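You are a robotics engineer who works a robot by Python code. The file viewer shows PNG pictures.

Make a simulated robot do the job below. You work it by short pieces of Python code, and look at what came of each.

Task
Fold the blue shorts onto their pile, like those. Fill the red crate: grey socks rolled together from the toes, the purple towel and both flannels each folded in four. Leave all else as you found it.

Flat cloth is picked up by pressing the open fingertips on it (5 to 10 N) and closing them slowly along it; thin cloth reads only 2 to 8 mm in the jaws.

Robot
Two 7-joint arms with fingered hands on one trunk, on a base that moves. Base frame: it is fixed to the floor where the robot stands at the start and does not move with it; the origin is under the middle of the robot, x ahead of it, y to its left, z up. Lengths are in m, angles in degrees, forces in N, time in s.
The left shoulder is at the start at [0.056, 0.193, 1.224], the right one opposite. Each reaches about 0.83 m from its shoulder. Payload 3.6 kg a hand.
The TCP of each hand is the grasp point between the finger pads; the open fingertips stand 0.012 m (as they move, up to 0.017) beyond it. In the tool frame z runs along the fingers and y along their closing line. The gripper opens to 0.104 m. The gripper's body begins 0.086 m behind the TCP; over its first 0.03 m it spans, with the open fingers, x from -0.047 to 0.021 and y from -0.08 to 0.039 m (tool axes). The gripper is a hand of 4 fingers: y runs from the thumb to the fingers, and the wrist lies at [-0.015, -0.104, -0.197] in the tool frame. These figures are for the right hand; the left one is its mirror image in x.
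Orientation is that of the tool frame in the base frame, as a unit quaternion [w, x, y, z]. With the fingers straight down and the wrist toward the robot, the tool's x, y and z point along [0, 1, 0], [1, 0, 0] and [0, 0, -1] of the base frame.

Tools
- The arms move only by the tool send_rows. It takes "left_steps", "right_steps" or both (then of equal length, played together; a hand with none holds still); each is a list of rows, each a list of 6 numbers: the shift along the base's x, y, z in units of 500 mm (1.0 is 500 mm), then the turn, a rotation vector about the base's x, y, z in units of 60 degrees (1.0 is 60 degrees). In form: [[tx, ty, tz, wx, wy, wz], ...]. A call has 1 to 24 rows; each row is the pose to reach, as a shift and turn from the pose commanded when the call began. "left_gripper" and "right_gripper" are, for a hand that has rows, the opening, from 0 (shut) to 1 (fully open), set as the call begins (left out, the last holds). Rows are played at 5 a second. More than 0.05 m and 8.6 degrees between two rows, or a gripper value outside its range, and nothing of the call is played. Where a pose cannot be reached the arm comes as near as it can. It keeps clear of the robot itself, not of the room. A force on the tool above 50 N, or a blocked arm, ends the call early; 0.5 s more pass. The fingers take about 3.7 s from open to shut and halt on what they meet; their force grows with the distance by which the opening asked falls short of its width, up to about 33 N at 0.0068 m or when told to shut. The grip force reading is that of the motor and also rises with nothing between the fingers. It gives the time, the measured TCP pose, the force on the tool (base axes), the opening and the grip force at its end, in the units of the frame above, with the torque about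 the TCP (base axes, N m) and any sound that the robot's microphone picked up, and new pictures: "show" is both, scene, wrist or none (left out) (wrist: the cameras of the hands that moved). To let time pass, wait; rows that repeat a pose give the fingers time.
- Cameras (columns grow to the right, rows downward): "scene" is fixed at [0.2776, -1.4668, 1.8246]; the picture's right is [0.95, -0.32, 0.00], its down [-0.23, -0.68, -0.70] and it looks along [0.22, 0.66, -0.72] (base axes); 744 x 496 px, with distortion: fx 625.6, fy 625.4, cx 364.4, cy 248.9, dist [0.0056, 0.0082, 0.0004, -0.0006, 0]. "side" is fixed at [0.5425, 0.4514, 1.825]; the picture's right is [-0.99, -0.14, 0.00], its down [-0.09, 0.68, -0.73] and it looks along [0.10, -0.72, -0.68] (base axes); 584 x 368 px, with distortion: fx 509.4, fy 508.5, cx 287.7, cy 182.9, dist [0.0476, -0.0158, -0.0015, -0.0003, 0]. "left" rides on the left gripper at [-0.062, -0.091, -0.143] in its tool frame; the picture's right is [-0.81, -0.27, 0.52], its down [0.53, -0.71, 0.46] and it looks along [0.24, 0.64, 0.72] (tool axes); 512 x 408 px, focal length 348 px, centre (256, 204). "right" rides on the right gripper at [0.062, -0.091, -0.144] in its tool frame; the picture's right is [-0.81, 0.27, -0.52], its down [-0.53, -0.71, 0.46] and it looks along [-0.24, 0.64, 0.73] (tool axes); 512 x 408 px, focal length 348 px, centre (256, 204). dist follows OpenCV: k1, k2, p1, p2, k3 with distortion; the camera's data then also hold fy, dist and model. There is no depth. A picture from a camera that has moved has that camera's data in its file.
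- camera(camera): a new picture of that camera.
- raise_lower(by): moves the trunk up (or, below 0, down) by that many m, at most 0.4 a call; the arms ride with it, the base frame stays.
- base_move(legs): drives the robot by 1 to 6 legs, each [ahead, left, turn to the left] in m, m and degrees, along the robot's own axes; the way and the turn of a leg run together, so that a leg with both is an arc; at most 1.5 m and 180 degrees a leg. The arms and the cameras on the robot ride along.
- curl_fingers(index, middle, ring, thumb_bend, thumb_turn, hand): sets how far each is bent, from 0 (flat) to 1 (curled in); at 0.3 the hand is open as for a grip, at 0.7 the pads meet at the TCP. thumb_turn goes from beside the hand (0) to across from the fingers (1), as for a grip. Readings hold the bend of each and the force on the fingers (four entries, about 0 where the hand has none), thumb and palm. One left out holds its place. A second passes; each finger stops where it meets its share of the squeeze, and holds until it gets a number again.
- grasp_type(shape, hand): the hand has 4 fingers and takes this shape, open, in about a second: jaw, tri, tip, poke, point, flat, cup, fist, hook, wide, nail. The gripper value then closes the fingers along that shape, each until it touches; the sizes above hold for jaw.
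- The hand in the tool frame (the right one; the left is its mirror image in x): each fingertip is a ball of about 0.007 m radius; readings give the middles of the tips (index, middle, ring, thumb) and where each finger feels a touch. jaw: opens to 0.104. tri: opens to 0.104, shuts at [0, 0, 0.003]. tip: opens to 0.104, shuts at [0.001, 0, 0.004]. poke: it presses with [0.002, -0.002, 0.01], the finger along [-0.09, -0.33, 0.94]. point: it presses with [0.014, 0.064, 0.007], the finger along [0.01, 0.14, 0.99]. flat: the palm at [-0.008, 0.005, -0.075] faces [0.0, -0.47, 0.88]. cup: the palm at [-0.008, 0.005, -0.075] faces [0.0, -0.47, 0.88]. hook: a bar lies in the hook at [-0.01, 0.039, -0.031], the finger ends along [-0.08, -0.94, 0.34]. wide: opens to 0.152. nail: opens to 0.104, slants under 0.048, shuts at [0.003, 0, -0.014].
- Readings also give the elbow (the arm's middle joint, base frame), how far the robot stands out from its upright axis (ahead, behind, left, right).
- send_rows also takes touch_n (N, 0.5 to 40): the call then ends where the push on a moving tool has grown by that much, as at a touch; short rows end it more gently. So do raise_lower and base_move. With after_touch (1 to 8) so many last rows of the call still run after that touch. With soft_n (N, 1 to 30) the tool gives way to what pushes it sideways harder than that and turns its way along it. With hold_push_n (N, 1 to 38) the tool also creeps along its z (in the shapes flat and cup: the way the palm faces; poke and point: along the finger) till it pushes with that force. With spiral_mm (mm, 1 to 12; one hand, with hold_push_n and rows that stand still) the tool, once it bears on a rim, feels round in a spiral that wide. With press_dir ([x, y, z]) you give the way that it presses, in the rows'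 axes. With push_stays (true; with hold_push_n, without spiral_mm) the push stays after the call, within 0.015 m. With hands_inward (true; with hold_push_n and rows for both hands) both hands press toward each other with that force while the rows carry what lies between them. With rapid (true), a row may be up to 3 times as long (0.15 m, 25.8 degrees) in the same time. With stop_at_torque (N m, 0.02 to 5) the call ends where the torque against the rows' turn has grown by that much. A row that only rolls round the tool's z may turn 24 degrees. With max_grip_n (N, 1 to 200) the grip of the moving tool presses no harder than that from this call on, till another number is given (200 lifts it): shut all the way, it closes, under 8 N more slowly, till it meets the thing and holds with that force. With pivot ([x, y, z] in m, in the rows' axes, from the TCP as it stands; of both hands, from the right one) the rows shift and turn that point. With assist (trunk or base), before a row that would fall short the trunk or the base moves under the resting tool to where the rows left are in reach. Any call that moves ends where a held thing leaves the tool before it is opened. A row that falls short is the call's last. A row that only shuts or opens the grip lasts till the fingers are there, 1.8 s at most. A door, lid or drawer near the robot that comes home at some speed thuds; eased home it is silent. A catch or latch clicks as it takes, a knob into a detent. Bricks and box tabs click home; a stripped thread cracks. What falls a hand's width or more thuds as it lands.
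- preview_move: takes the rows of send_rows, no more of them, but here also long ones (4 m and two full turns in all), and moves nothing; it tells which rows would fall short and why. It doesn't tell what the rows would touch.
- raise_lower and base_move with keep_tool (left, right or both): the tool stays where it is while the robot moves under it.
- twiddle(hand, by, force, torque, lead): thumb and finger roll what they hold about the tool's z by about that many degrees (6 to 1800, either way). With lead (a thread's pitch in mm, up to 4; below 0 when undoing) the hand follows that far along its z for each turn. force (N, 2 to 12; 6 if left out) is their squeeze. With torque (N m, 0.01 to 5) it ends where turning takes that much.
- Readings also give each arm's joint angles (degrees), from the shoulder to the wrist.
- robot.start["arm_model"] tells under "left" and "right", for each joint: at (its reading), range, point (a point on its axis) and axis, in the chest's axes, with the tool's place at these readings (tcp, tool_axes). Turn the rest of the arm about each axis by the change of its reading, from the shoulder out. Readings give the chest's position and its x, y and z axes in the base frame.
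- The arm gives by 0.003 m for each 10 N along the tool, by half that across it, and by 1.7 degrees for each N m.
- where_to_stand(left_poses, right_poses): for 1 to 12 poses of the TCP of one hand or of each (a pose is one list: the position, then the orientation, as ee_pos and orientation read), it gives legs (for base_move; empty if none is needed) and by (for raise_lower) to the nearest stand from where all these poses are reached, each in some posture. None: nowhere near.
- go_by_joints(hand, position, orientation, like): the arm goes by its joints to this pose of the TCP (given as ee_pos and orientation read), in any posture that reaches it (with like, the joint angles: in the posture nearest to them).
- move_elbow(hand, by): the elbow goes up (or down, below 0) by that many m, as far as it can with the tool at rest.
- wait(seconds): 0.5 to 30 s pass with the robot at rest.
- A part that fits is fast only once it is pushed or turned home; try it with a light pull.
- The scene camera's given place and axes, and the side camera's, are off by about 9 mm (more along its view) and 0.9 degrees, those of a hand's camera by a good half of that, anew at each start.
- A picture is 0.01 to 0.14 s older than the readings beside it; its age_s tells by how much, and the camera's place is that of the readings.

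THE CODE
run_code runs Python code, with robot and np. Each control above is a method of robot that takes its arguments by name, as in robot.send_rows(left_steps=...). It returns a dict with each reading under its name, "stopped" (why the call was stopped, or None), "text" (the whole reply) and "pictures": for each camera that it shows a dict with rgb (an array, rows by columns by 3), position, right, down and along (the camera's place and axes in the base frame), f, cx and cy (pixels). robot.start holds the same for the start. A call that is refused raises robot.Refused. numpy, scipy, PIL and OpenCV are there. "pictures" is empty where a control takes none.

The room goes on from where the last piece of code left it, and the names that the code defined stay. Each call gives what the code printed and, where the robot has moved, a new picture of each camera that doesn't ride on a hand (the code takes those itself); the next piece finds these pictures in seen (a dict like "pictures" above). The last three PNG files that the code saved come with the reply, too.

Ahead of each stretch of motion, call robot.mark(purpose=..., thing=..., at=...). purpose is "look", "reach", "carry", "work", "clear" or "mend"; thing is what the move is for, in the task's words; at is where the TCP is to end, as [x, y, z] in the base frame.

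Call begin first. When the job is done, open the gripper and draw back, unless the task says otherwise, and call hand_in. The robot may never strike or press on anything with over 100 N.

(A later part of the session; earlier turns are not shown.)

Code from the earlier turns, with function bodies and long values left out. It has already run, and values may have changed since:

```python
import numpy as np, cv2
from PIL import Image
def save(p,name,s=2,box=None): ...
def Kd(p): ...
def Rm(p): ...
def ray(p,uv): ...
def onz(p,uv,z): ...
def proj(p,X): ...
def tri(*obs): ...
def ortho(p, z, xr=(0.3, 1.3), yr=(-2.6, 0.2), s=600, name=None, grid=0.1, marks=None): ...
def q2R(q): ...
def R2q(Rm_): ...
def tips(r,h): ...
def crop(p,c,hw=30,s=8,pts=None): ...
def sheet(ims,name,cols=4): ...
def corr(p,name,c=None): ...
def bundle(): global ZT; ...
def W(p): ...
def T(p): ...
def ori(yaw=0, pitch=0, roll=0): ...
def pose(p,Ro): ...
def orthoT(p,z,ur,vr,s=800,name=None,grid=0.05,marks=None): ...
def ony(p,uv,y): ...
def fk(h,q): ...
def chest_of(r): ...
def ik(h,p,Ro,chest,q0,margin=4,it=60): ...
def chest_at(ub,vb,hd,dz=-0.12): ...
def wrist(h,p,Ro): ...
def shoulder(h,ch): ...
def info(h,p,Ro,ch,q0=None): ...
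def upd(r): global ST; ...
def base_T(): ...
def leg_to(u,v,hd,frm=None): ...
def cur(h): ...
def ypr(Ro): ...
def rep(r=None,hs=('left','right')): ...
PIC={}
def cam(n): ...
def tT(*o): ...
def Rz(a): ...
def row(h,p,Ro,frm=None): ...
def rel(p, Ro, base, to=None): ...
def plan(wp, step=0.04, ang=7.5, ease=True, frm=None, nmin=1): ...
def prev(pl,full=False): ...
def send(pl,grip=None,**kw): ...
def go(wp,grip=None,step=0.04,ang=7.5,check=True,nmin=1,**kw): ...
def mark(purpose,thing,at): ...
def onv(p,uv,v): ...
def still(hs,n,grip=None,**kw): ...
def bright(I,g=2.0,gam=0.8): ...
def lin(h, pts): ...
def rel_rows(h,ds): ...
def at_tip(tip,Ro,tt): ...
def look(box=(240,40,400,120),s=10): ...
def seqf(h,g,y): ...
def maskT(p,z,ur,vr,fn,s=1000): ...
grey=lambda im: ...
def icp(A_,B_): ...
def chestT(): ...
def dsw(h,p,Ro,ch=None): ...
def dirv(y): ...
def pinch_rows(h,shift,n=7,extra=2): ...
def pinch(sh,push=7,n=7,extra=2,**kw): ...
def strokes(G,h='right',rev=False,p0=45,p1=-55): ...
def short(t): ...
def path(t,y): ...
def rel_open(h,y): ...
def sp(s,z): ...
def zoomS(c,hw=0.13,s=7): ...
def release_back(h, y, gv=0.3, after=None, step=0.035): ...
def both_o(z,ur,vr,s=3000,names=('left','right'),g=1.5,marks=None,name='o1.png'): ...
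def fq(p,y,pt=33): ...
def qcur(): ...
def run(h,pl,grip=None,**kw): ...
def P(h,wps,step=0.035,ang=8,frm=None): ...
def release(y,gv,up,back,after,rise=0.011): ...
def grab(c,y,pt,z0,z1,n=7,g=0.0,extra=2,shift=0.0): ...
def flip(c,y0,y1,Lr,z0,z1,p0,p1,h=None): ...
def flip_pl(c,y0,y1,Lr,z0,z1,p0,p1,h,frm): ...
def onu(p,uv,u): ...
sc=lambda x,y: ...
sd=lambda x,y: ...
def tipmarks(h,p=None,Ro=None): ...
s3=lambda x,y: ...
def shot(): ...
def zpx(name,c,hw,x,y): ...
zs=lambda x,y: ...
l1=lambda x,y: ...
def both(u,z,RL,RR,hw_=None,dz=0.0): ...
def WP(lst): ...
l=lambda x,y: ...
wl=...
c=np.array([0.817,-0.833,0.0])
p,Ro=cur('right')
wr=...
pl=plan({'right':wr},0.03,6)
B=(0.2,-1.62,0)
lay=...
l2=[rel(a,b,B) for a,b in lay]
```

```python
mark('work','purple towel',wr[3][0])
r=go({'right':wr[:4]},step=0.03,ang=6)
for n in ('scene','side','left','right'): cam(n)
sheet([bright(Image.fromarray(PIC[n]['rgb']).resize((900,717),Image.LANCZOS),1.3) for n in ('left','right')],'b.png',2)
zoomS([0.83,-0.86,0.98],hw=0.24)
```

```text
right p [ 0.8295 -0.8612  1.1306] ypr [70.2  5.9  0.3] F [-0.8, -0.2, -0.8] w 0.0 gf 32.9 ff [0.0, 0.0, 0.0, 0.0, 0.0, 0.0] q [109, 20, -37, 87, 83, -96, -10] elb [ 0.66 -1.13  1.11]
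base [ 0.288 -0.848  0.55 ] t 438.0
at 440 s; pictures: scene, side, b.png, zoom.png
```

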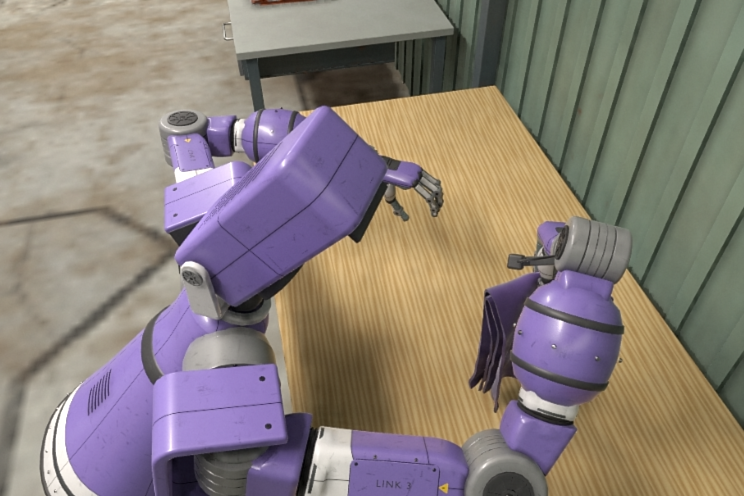

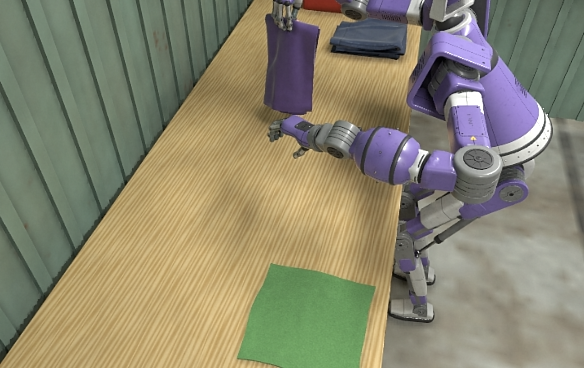

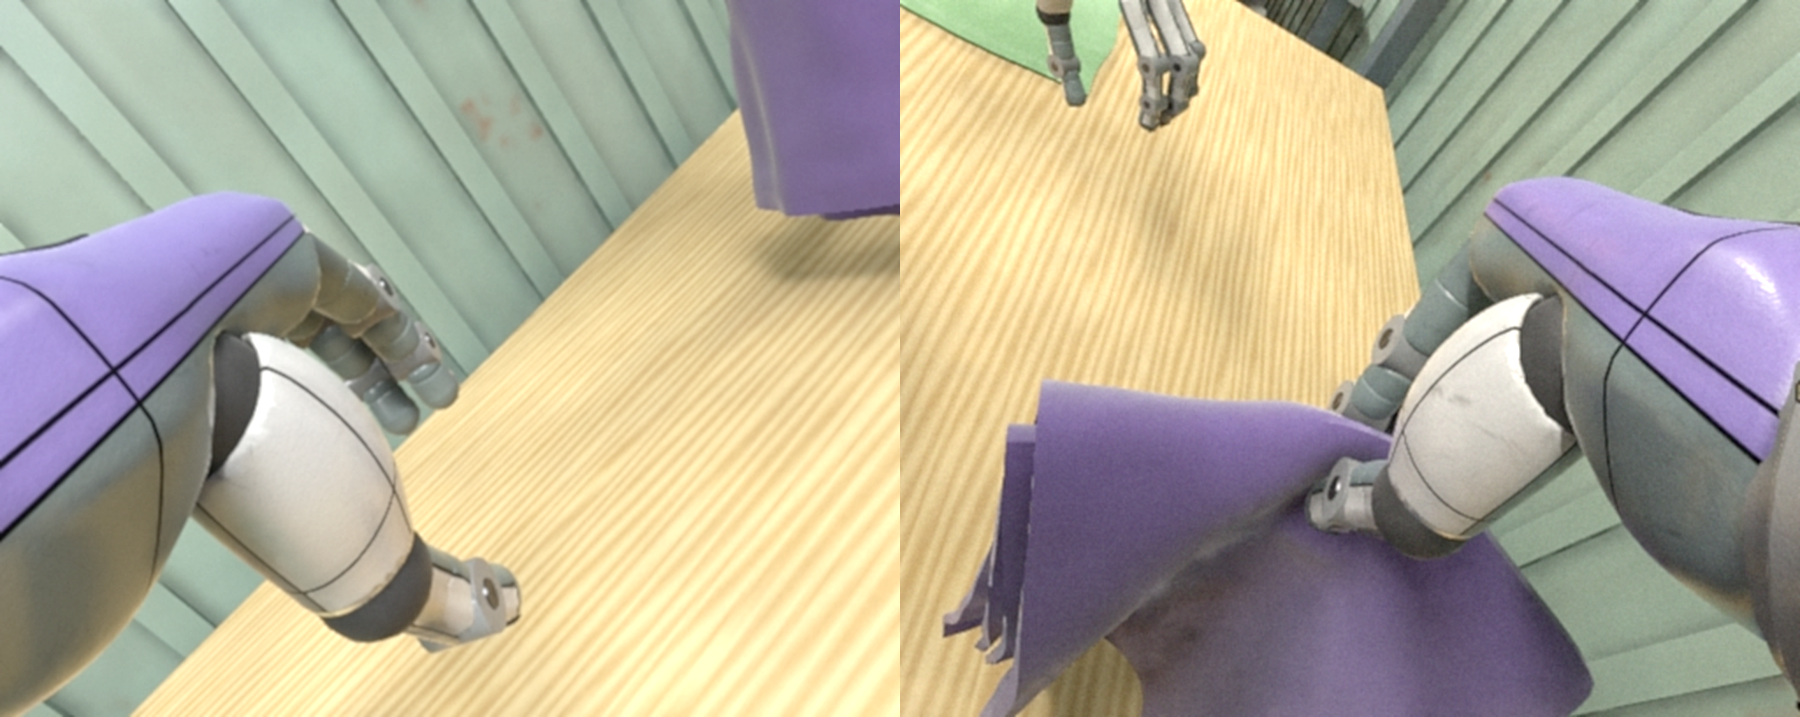

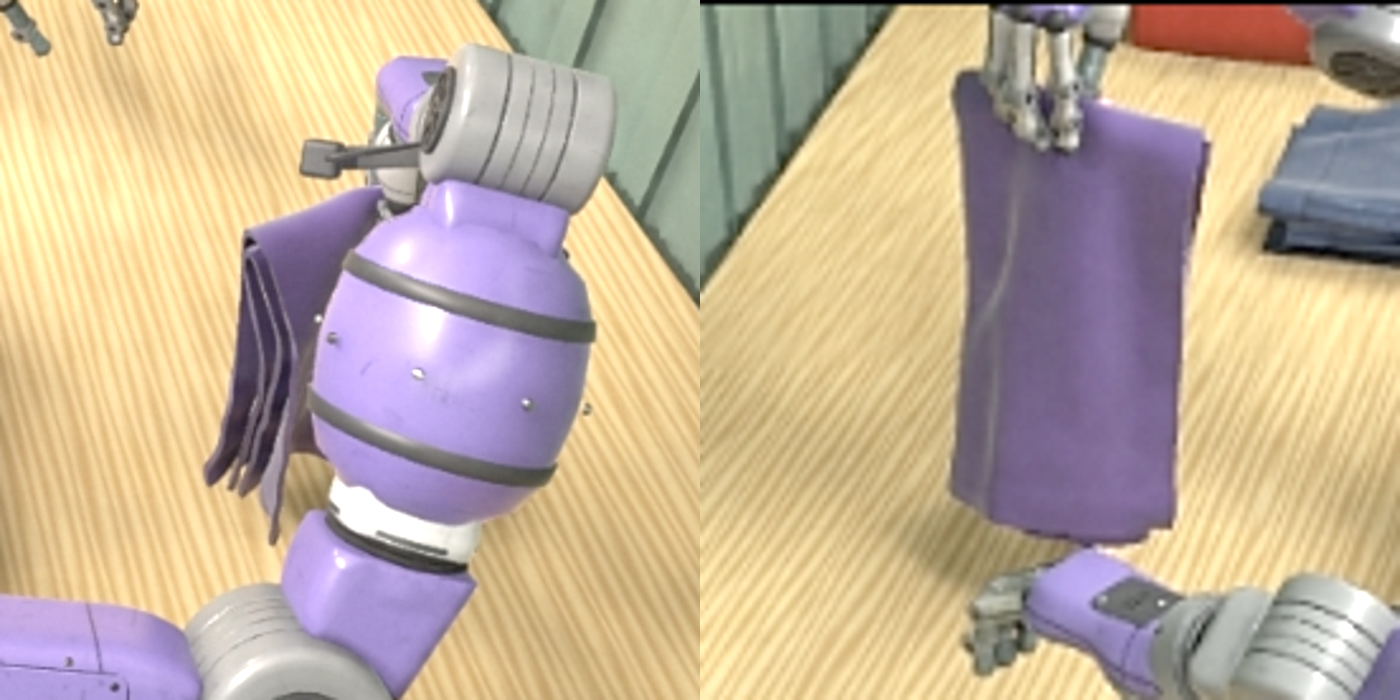

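```python
mark('carry','purple towel',[0.86,-1.818,1.18])
r=go({'right':[(np.array([0.88,-0.95,1.17]),ori(35,20)),(np.array([0.945,-1.04,1.185]),ori(0,33))]},step=0.03,ang=6)
for n in ('scene','side','left','right'): cam(n)
sheet([bright(Image.fromarray(PIC[n]['rgb']).resize((900,717),Image.LANCZOS),1.3) for n in ('left','right')],'b.png',2)
zoomS([0.95,-1.04,1.03],hw=0.24)
```

```text
right p [ 0.945  -1.0405  1.1847] ypr [-0.2 32.9  0.3] F [-0.8, 0.1, -0.8] w 0.0 gf 32.6 ff [0.0, 0.0, 0.1, 0.0, 0.0, 0.0] q [103, 37, -34, 104, 31, -85, 37] elb [ 0.62 -1.21  1.09]
base [ 0.288 -0.848  0.55 ] t 443.1
at 445 s; pictures: scene, side, b.png, zoom.png
```

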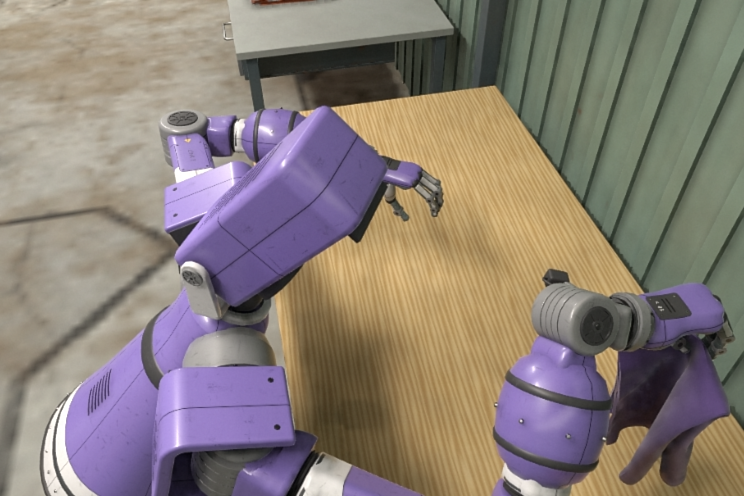

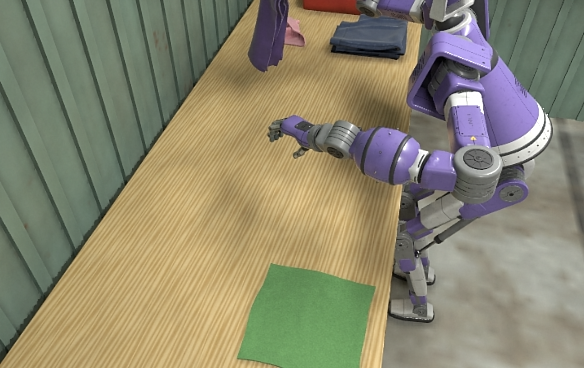

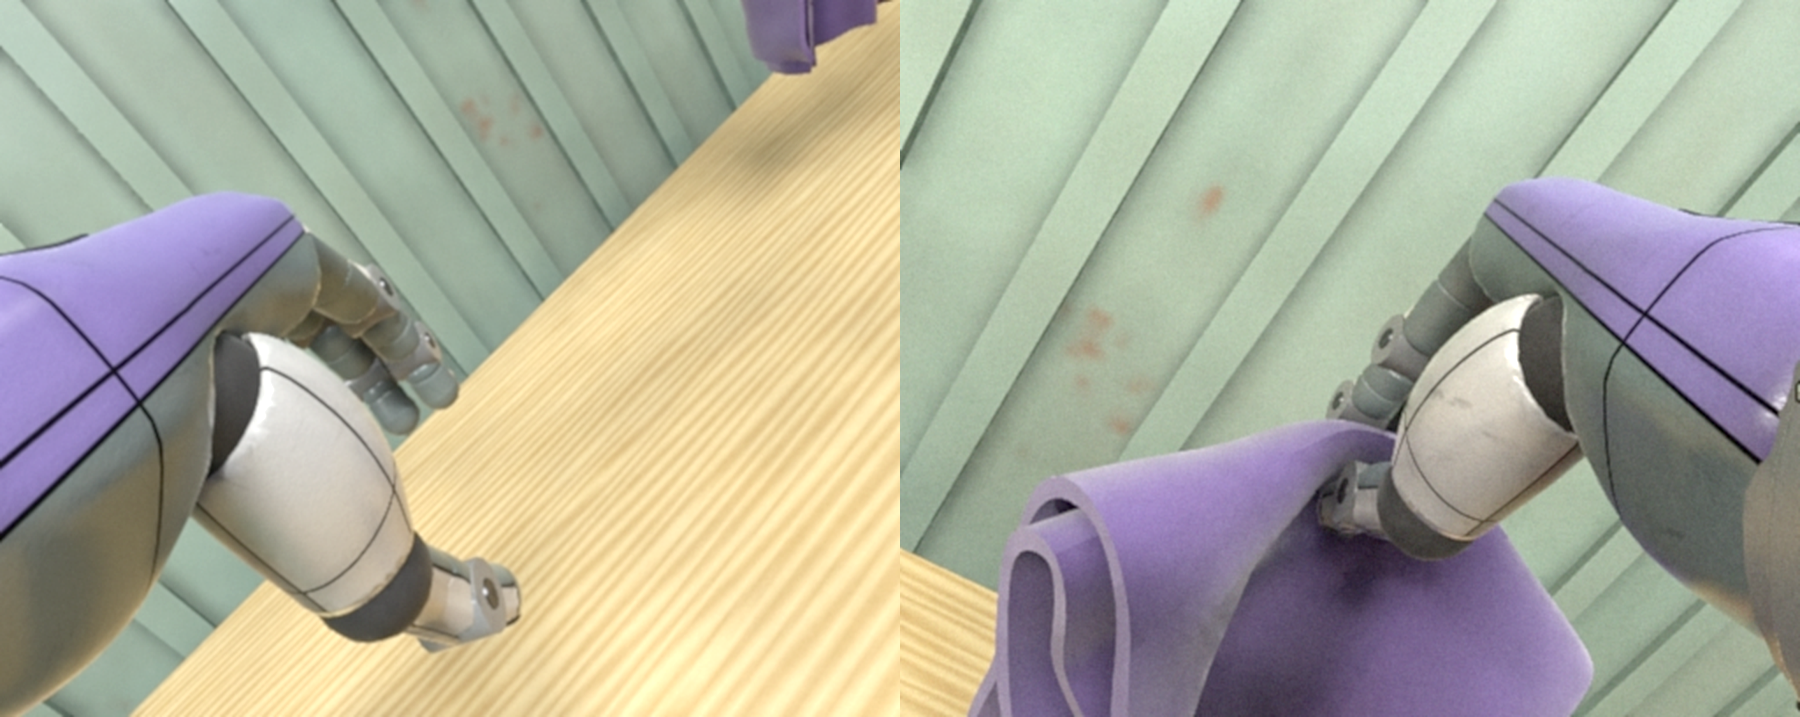

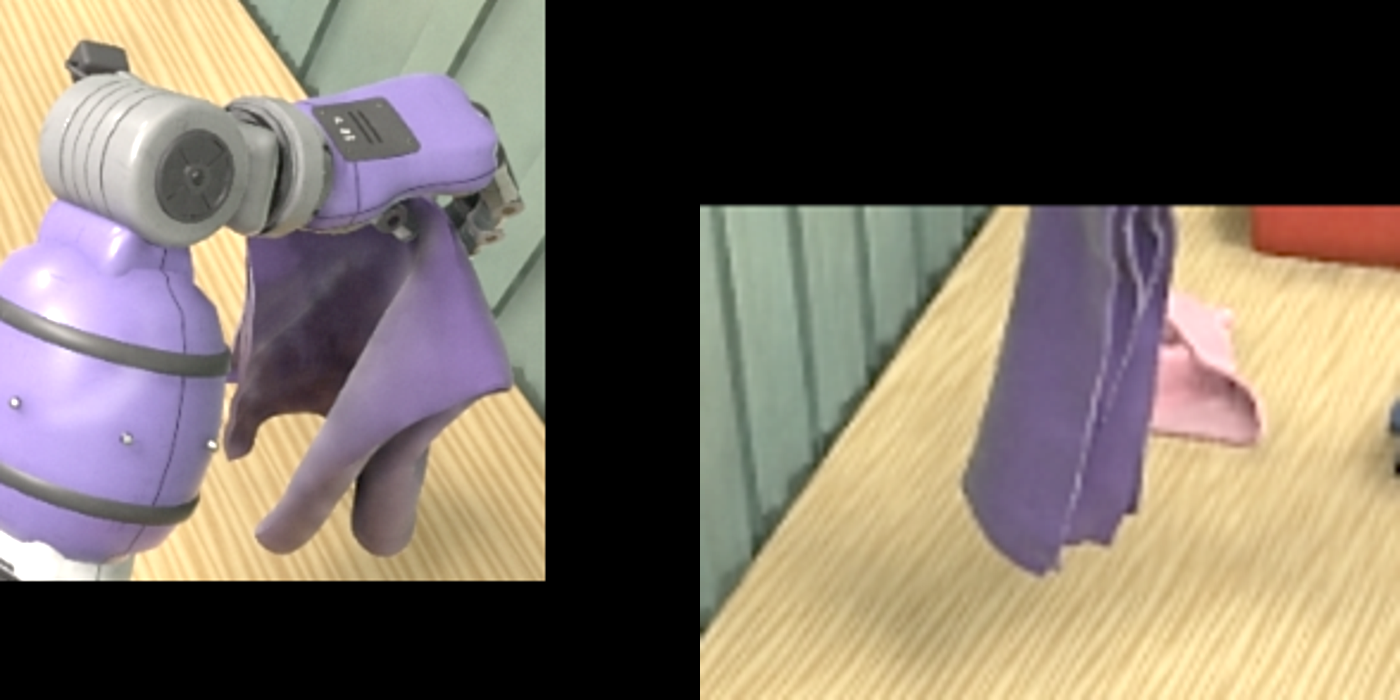

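```python
mark('carry','purple towel',[0.94,-1.818,1.265])
r=upd(robot.raise_lower(by=0.08)); rep(r,['left','right'])
print(shoulder('right',chestT()))
B=(0.285,-1.625,0)
lay=[((0.99,-1.818,1.20),ori(0,8)),((1.0,-1.818,1.16),ori(0,5)),((0.96,-1.818,1.115),ori(0,5)),((0.88,-1.818,1.05),ori(0,10)),((0.80,-1.818,0.97),ori(0,18)),((0.735,-1.818,0.89),ori(0,25)),((0.70,-1.818,0.84),ori(0,30))]
l2=[rel(a,b,B) for a,b in lay]
print([round(dsw('right',*w),3) for w in l2])
print(prev(plan({'right':l2},0.04,7),True))
```

```text
left p [ 0.7452 -0.5157  1.0589] ypr [-30.1  28.   -0.2] F [0.2, 0.4, 0.3] w 0.0524 gf 0.0 ff [0.1, 0.1, 0.0, 0.0, 0.0, 0.1] q [-16, 73, 41, 119, -80, 34, 157] elb [ 0.31 -0.35  1.16]
right p [ 0.9456 -1.0402  1.2627] ypr [-0.2 32.8  0.3] F [-0.5, 0.1, -0.6] w 0.0 gf 33.1 ff [0.0, 0.1, 0.0, 0.0, 0.1, 0.0] q [89, 26, -22, 100, 22, -87, 25] elb [ 0.62 -1.16  1.14]
base [ 0.289 -0.848  0.55 ] t 446.6 
[ 0.3454 -1.041   1.2265]
[np.float64(0.542), np.float64(0.553), np.float64(0.505), np.float64(0.404), np.float64(0.317), np.float64(0.297), np.float64(0.318)]
every row is in reach
at 447 s; pictures: scene, side
```

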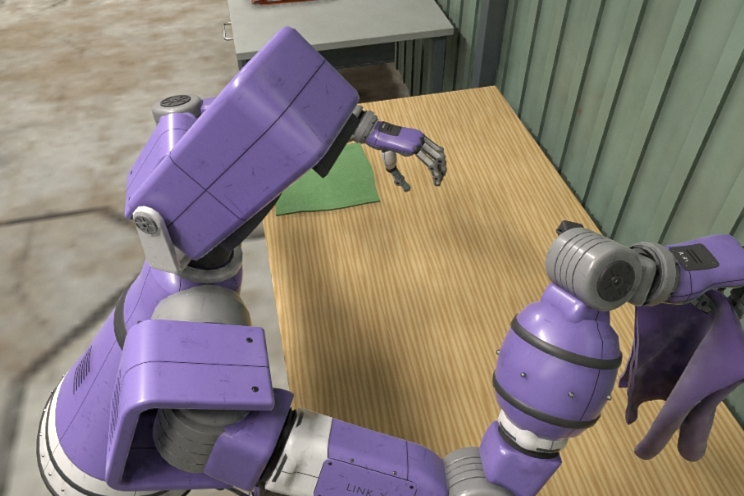

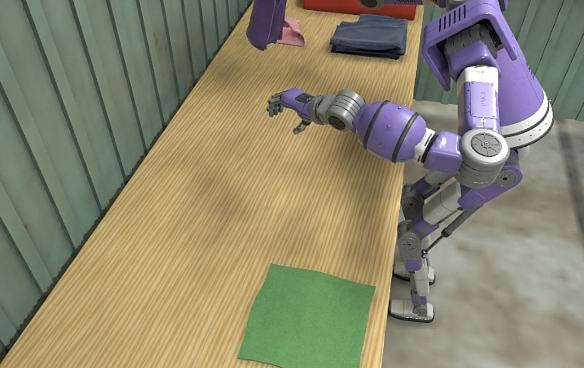

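```python
r=upd(robot.base_move(legs=[leg_to(0.285,-1.625,0)])); rep(r,['left','right']); print(r.get('stopped'))
for n in ('scene','side','left','right'): cam(n)
sheet([bright(Image.fromarray(PIC[n]['rgb']).resize((900,717),Image.LANCZOS),1.3) for n in ('left','right')],'b.png',2)
```

```text
left p [ 0.7445 -1.2866  1.0601] ypr [-30.   27.8  -0.1] F [-0.1, 0.4, -0.1] w 0.0524 gf 0.1 ff [0.0, 0.1, 0.0, 0.0, 0.0, 0.1] q [-16, 73, 41, 119, -80, 34, 157] elb [ 0.31 -1.12  1.16]
right p [ 0.9446 -1.8113  1.2647] ypr [-0.3 33.   0.3] F [-0.6, -0.1, -0.9] w 0.0 gf 32.6 ff [0.0, 0.0, 0.1, 0.0, 0.0, 0.0] q [89, 26, -22, 100, 22, -87, 25] elb [ 0.62 -1.94  1.14]
base [ 0.287 -1.62   0.55 ] t 456.5 
None
at 457 s; pictures: scene, side, b.png
```

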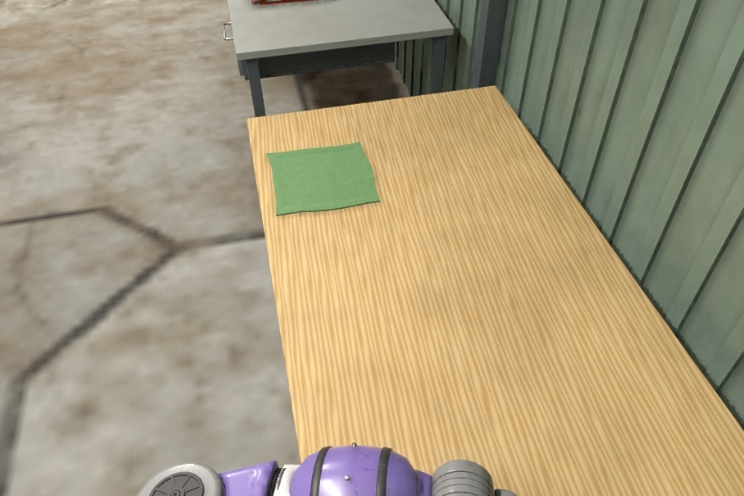

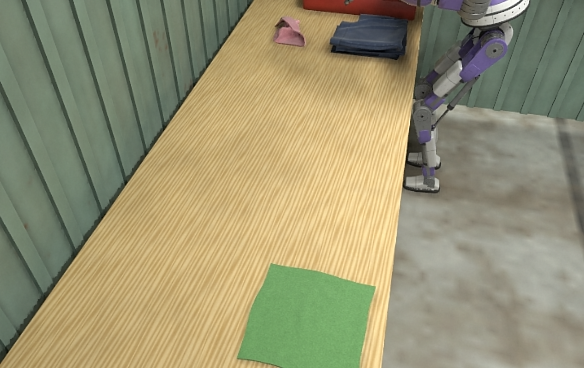

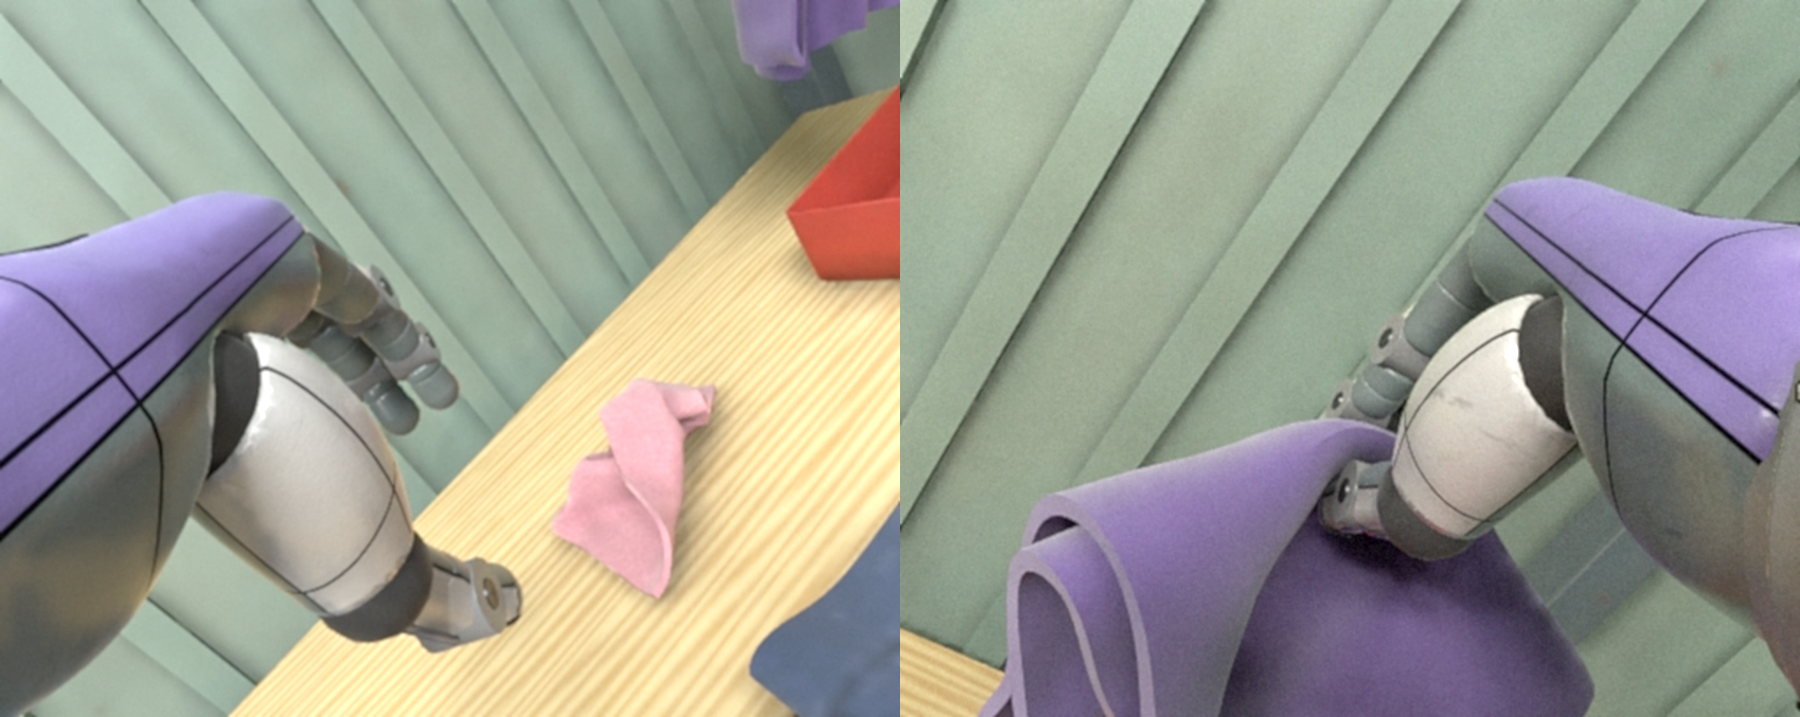

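```python
PK2=[dict(PIC['left'])]
wr=[(np.array([0.975,-1.815,1.235]),ori(0,20)),(np.array([1.005,-1.816,1.19]),ori(0,6))]
wl=[(np.array([0.785,-1.38,1.05]),ori(-55,24)),(np.array([0.81,-1.49,1.04]),ori(-78,20))]
pl=plan({'left':wl,'right':wr},0.03,7); print(len(pl['right']),prev(pl,True))
mark('carry','purple towel',wr[-1][0])
r=go({'left':wl,'right':wr},step=0.03,ang=7)
for n in ('left','right'): cam(n)
sheet([bright(Image.fromarray(PIC[n]['rgb']).resize((900,717),Image.LANCZOS),1.3) for n in ('left','right')],'b.png',2)
```

```text
9 every row is in reach
left p [ 0.8095 -1.4906  1.04  ] ypr [-78.1  20.3   0.1] F [-0.3, 0.4, 0.1] w 0.0524 gf 0.1 ff [0.0, 0.0, 0.0, 0.1, 0.0, 0.1] q [-45, 130, 50, 91, -10, 41, 93] elb [ 0.55 -1.2   1.29]
right p [ 1.0048 -1.8157  1.1899] ypr [0.1 6.2 0. ] F [-0.5, -0.3, -0.8] w 0.0 gf 33.2 ff [0.0, 0.0, 0.0, 0.0, 0.0, 0.0] q [104, 16, -27, 57, 28, -88, 13] elb [ 0.65 -1.88  1.21]
base [ 0.287 -1.62   0.55 ] t 462.5
at 463 s; pictures: scene, side, b.png
```

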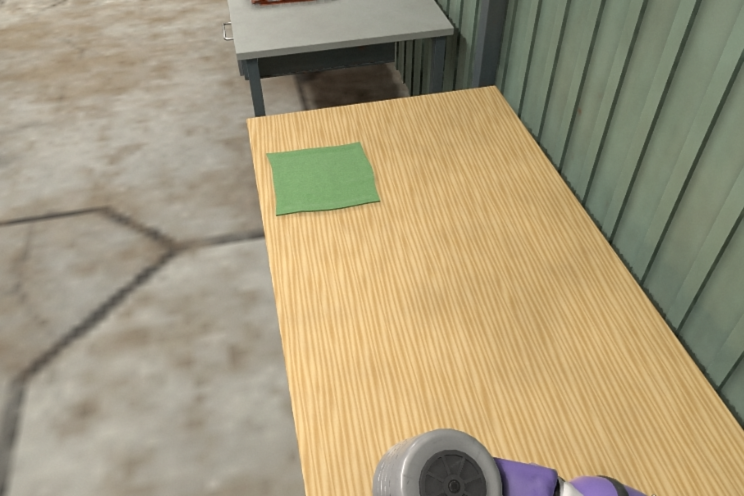

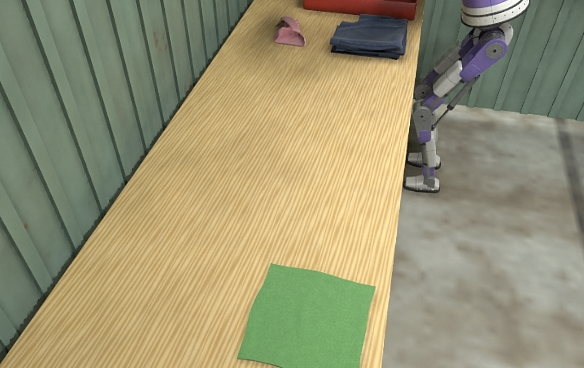

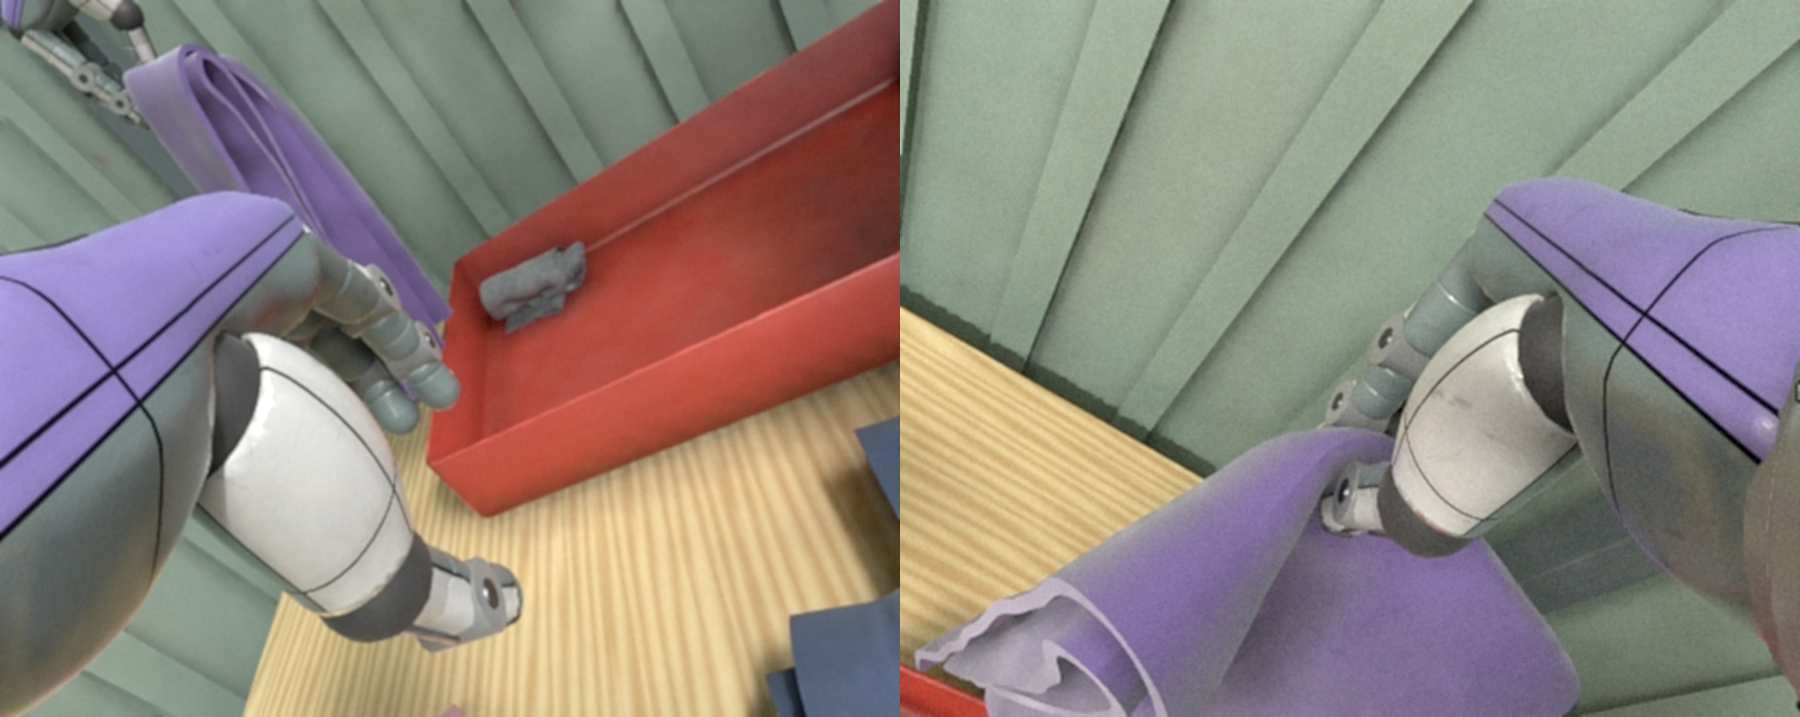

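```python
L=PIC['left']; k=512/900
def px(x,y): return (x*k-0.5+0.5*k,y*k-0.5+0.5*k)
for nm,(x,y),z in [('rim FL',(428,459),0.881),('rim FR',(455,265),0.881),('rim L near',(895,255),0.881),('rim R near',(880,3),0.881),('foot FL',(486,517),0.802),('sock cuff',(508,333),0.81),('sock cuff2',(562,312),0.81)]:
    print(nm,T(onz(L,px(x,y),z)).round(3))
for v in (-1.86,-1.88,-1.9): print(v,onv(L,px(448,316),v))
for v in (-1.72,-1.74,-1.76): print(v,onv(L,px(412,398),v), onv(L,px(185,45),v))
save(bright(Image.fromarray(L['rgb']),1.3).crop((40,0,340,300)).resize((1200,1200),Image.BICUBIC).__array__() if False else np.array(bright(Image.fromarray(L['rgb']),1.3).crop((40,0,340,300))),'z.png',3.5)
```

```text
rim FL [ 0.966 -1.702  0.881]
rim FR [ 0.969 -2.017  0.881]
rim L near [ 0.636 -1.697  0.881]
rim R near [ 0.5   -2.032  0.881]
foot FL [ 0.964 -1.699  0.802]
sock cuff [ 0.939 -1.939  0.81 ]
sock cuff2 [ 0.871 -1.925  0.81 ]
-1.86 [ 0.9461 -1.86    0.9038]
-1.88 [ 0.9554 -1.88    0.894 ]
-1.9 [ 0.9646 -1.9     0.8842]
-1.72 [ 0.9487 -1.72    0.9268] [ 0.8981 -1.72    1.1888]
-1.74 [ 0.9618 -1.74    0.9143] [ 0.9083 -1.74    1.1914]
-1.76 [ 0.9749 -1.76    0.9019] [ 0.9185 -1.76    1.194 ]
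at 463 s; pictures: z.png
```

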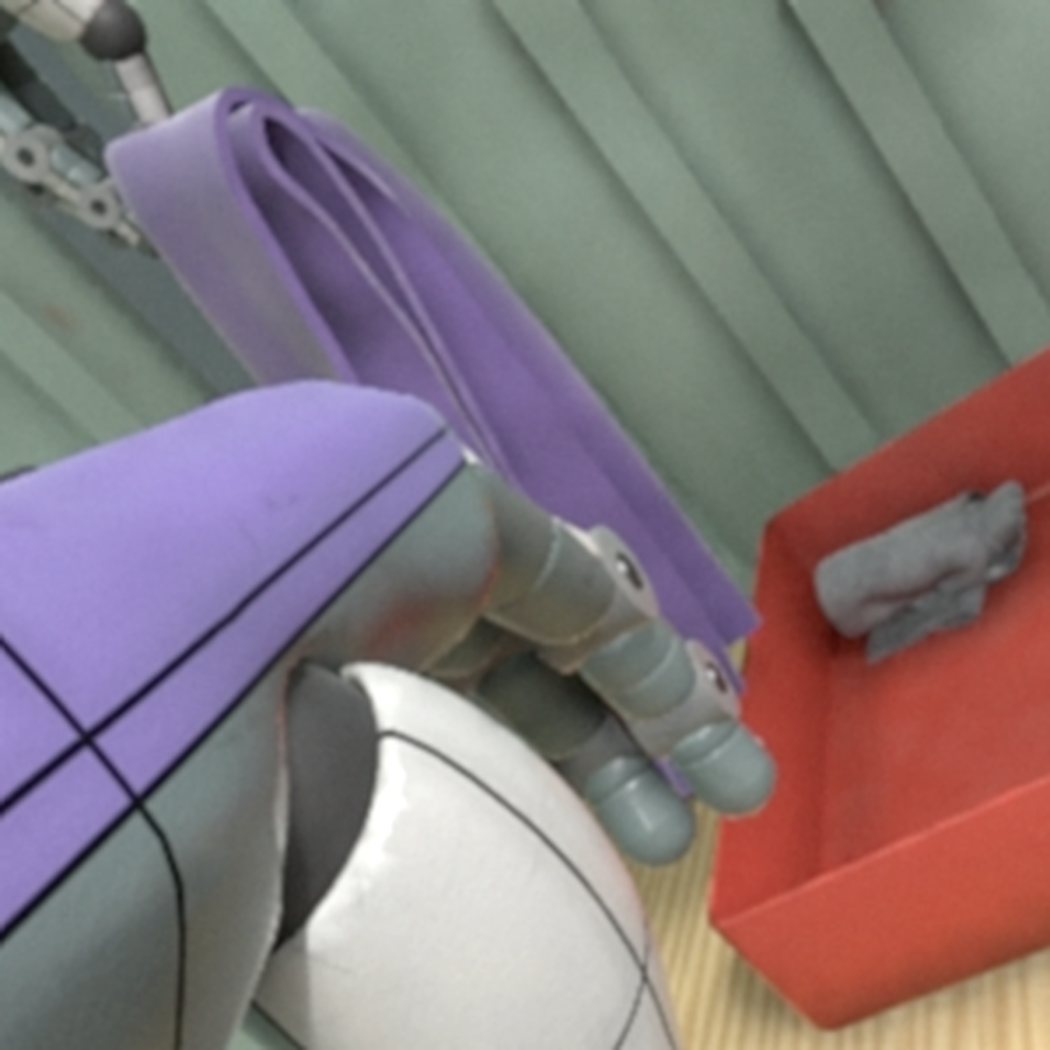

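```python
vv=-1.816
lay1=[((1.035,vv,1.175),ori(0,6)),((1.043,vv,1.145),ori(0,6)),((1.025,vv,1.122),ori(0,5)),((0.97,vv,1.105),ori(0,2)),((0.90,vv,1.075),ori(0,0))]
lay2=[((0.83,vv,1.02),ori(0,0)),((0.77,vv,0.95),ori(0,4)),((0.725,vv,0.885),ori(0,10)),((0.70,vv,0.845),ori(0,15))]
print([round(dsw('right',np.array(w[0]),w[1]),3) for w in lay1+lay2])
pl=plan({'right':lay1+lay2},0.03,6); print(len(pl['right']),prev(pl,True))
```

```text
[np.float64(0.582), np.float64(0.584), np.float64(0.566), np.float64(0.52), np.float64(0.454), np.float64(0.382), np.float64(0.32), np.float64(0.295), np.float64(0.299)]
19 every row is in reach
at 465 s; pictures: scene, side
```

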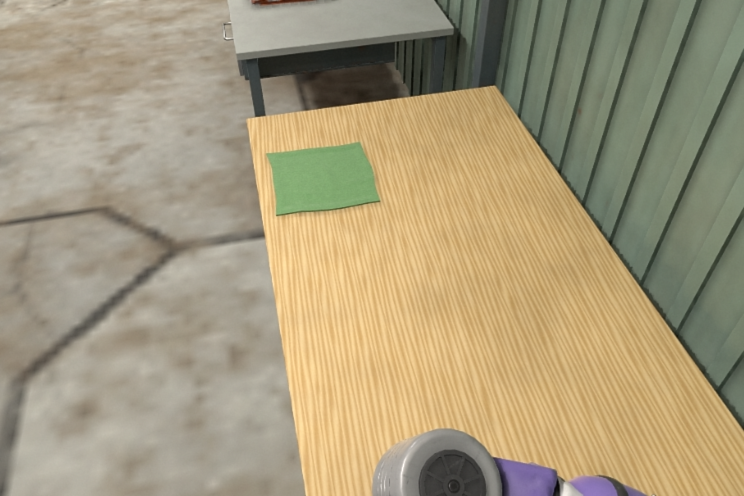

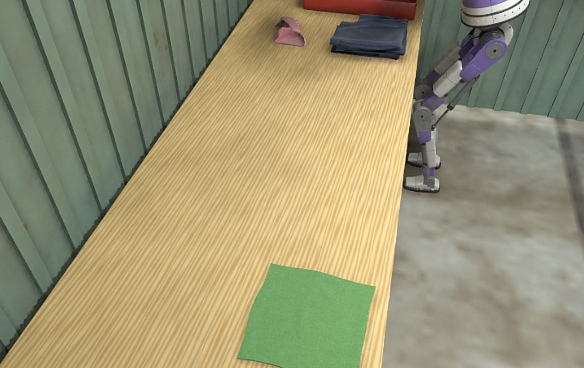

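```python
vv=-1.825
lay1=[((1.035,-1.82,1.177),ori(0,6)),((1.043,vv,1.145),ori(0,6)),((1.025,vv,1.122),ori(0,5)),((0.97,vv,1.10),ori(0,2)),((0.90,vv,1.065),ori(0,0)),((0.845,vv,1.025),ori(0,0))]
mark('carry','purple towel',[0.70,vv,0.845])
r=go({'right':lay1},step=0.022,ang=6)
for n in ('left','right'): cam(n)
sheet([bright(Image.fromarray(PIC[n]['rgb']).resize((900,717),Image.LANCZOS),1.3) for n in ('left','right')],'b.png',2)
```

```text
right p [ 0.8453 -1.8248  1.0252] ypr [-0.  -0.1  0.1] F [0.2, -0.1, 0.0] w 0.0 gf 33.1 ff [0.1, 0.1, 0.0, 0.0, 0.0, 0.1] q [65, 31, -21, 109, 31, -100, 28] elb [ 0.55 -1.96  1.04]
base [ 0.287 -1.62   0.55 ] t 468.4
at 469 s; pictures: scene, side, b.png
```

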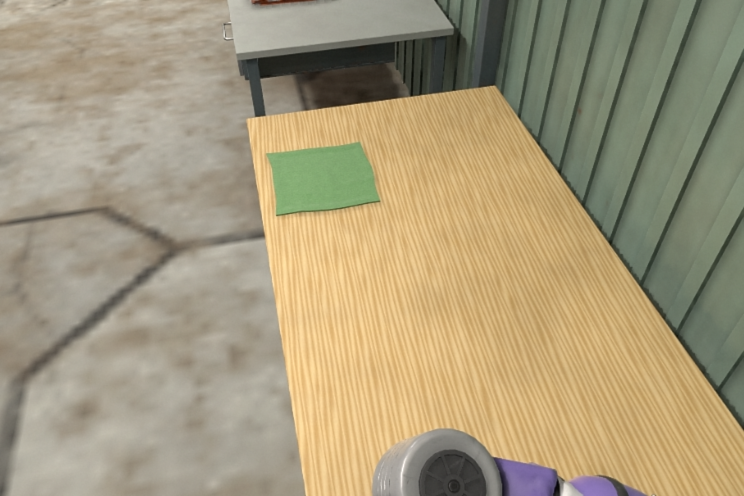

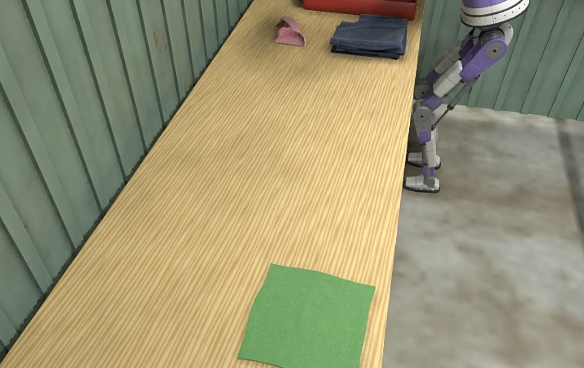

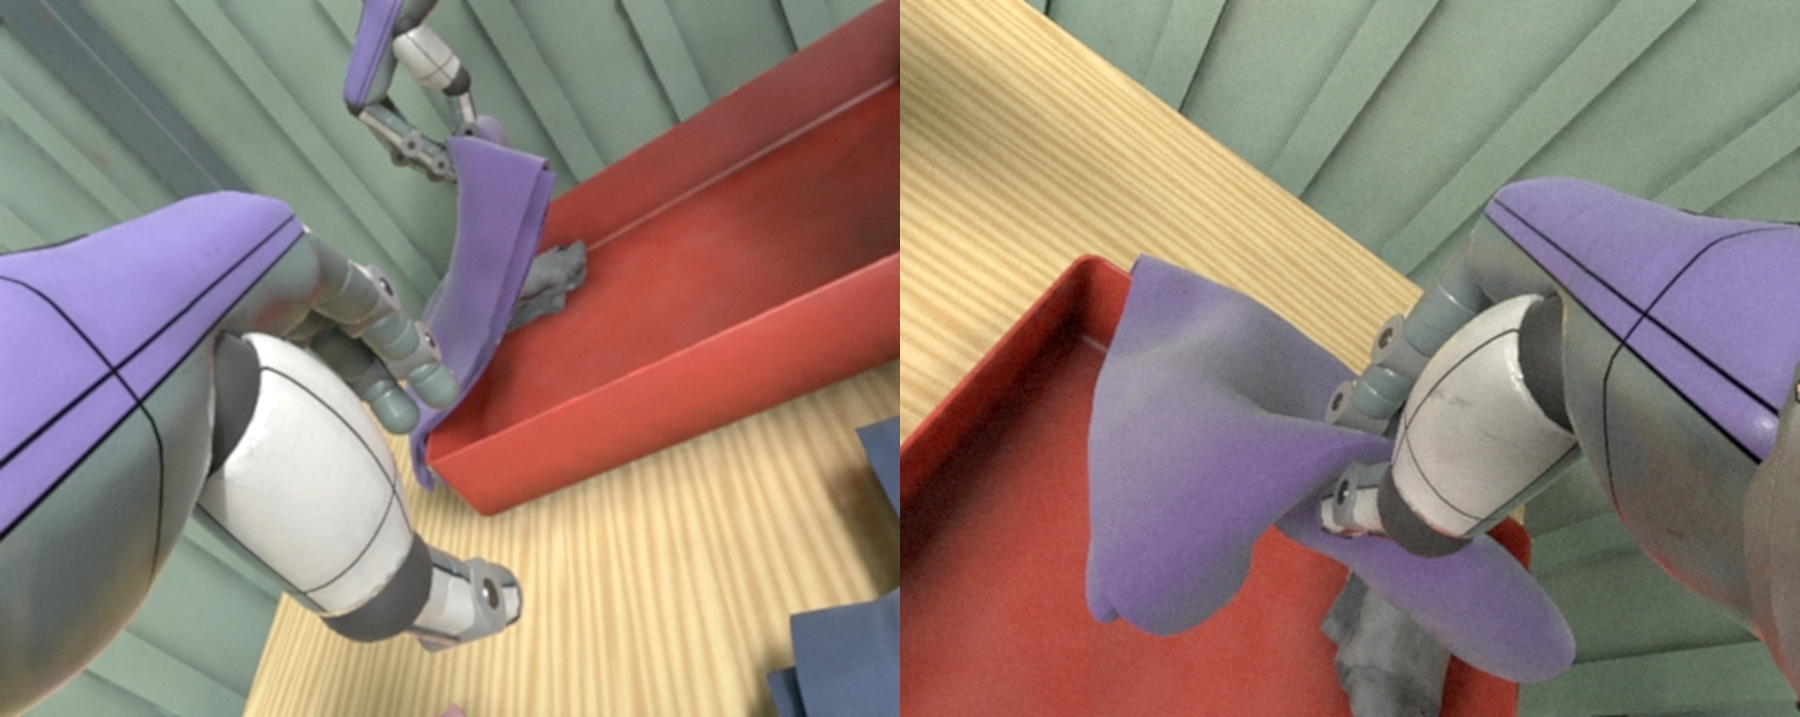

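```python
lay2=[((0.79,vv,0.975),ori(0,0)),((0.745,vv,0.925),ori(0,1)),((0.712,vv,0.885),ori(0,3))]
r=go({'right':lay2},step=0.022,ang=6)
for n in ('left','right'): cam(n)
sheet([bright(Image.fromarray(PIC[n]['rgb']).resize((900,717),Image.LANCZOS),1.3) for n in ('left','right')],'b.png',2)
```

```text
right p [ 0.7115 -1.8252  0.885 ] ypr [-0.   3.  -0.2] F [-0.4, -0.2, 0.3] w 0.0 gf 33.7 ff [0.0, 0.1, 0.1, 0.0, 0.1, 0.0] q [24, 41, -18, 133, 17, -82, 39] elb [ 0.38 -2.01  0.99]
base [ 0.287 -1.62   0.55 ] t 471.2
at 471 s; pictures: scene, side, b.png
```

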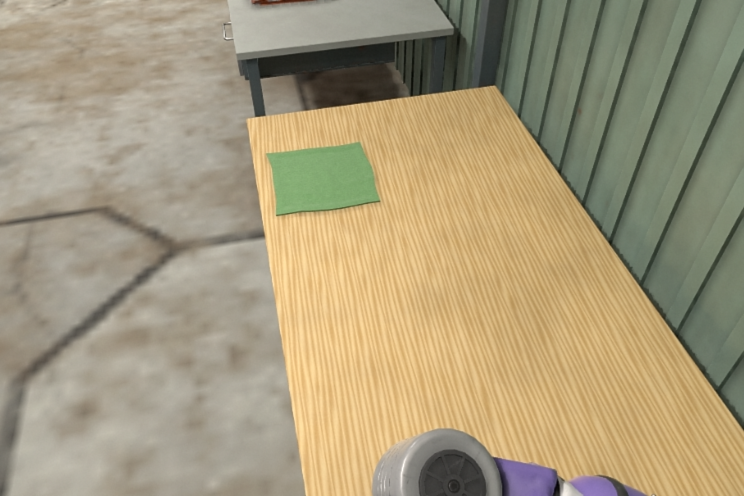

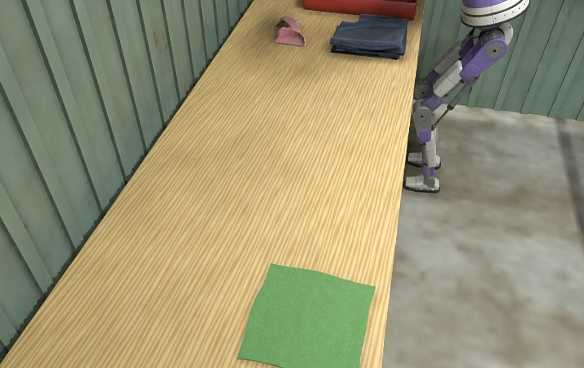

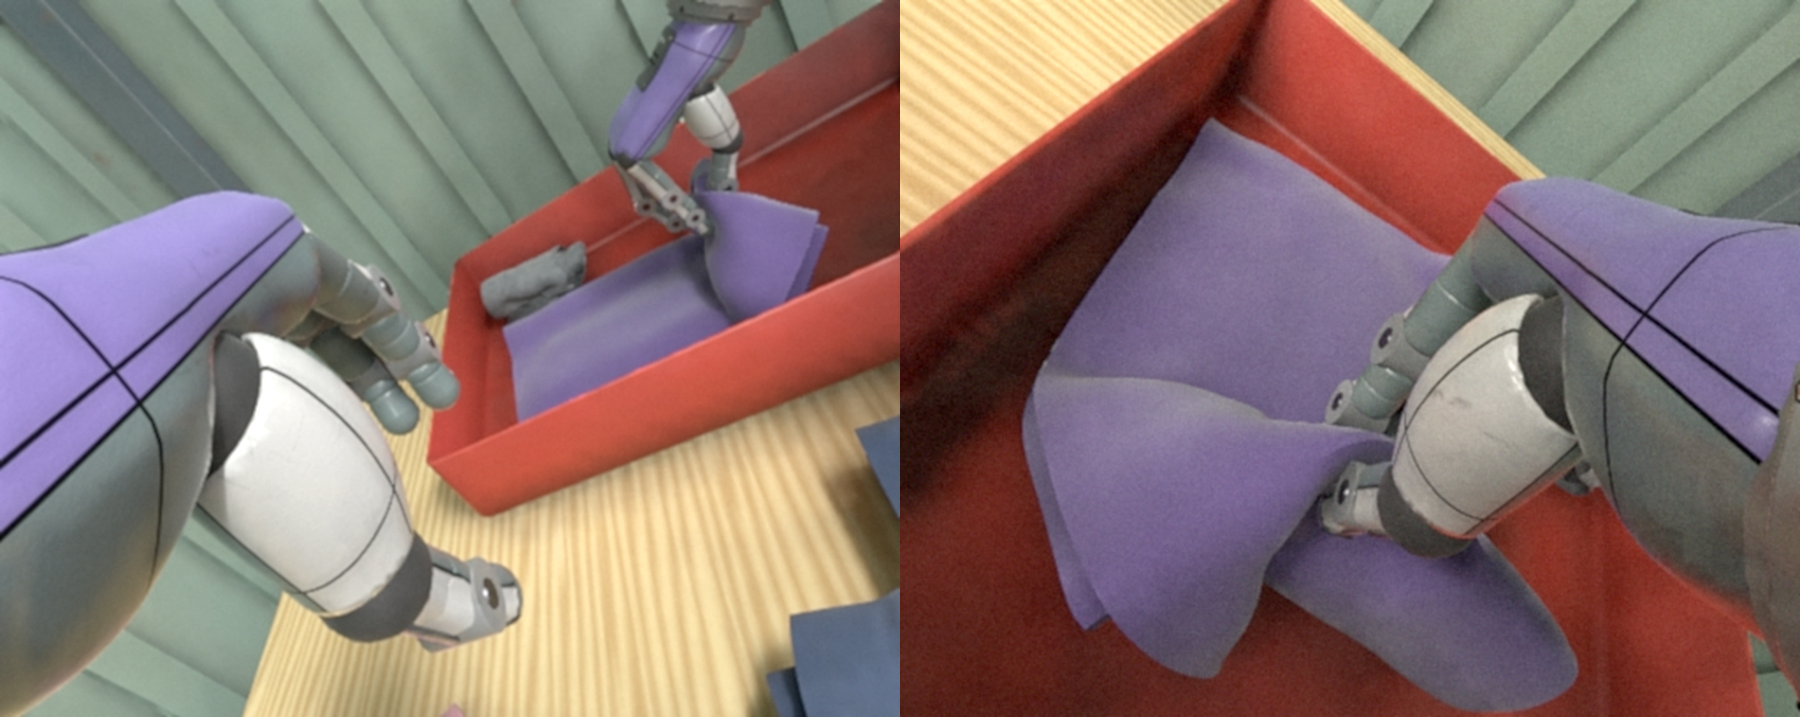

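```python
lay3=[((0.70,vv,0.862),ori(0,8)),((0.688,vv,0.838),ori(0,14))]
r=go({'right':lay3},step=0.015,ang=4)
for n in ('left','right'): cam(n)
sheet([bright(Image.fromarray(PIC[n]['rgb']).resize((900,717),Image.LANCZOS),1.3) for n in ('left','right')],'b.png',2)
```

```text
right p [ 0.6886 -1.8252  0.8404] ypr [ 0.3 14.2 -0.1] F [0.0, -0.2, 4.8] w 0.0 gf 33.0 ff [0.0, 0.0, 0.0, 0.0, 0.0, 0.0] q [6, 40, -17, 133, -3, -60, 44] elb [ 0.3  -2.01  0.98]
base [ 0.287 -1.62   0.55 ] t 472.7
at 473 s; pictures: scene, side, b.png
```

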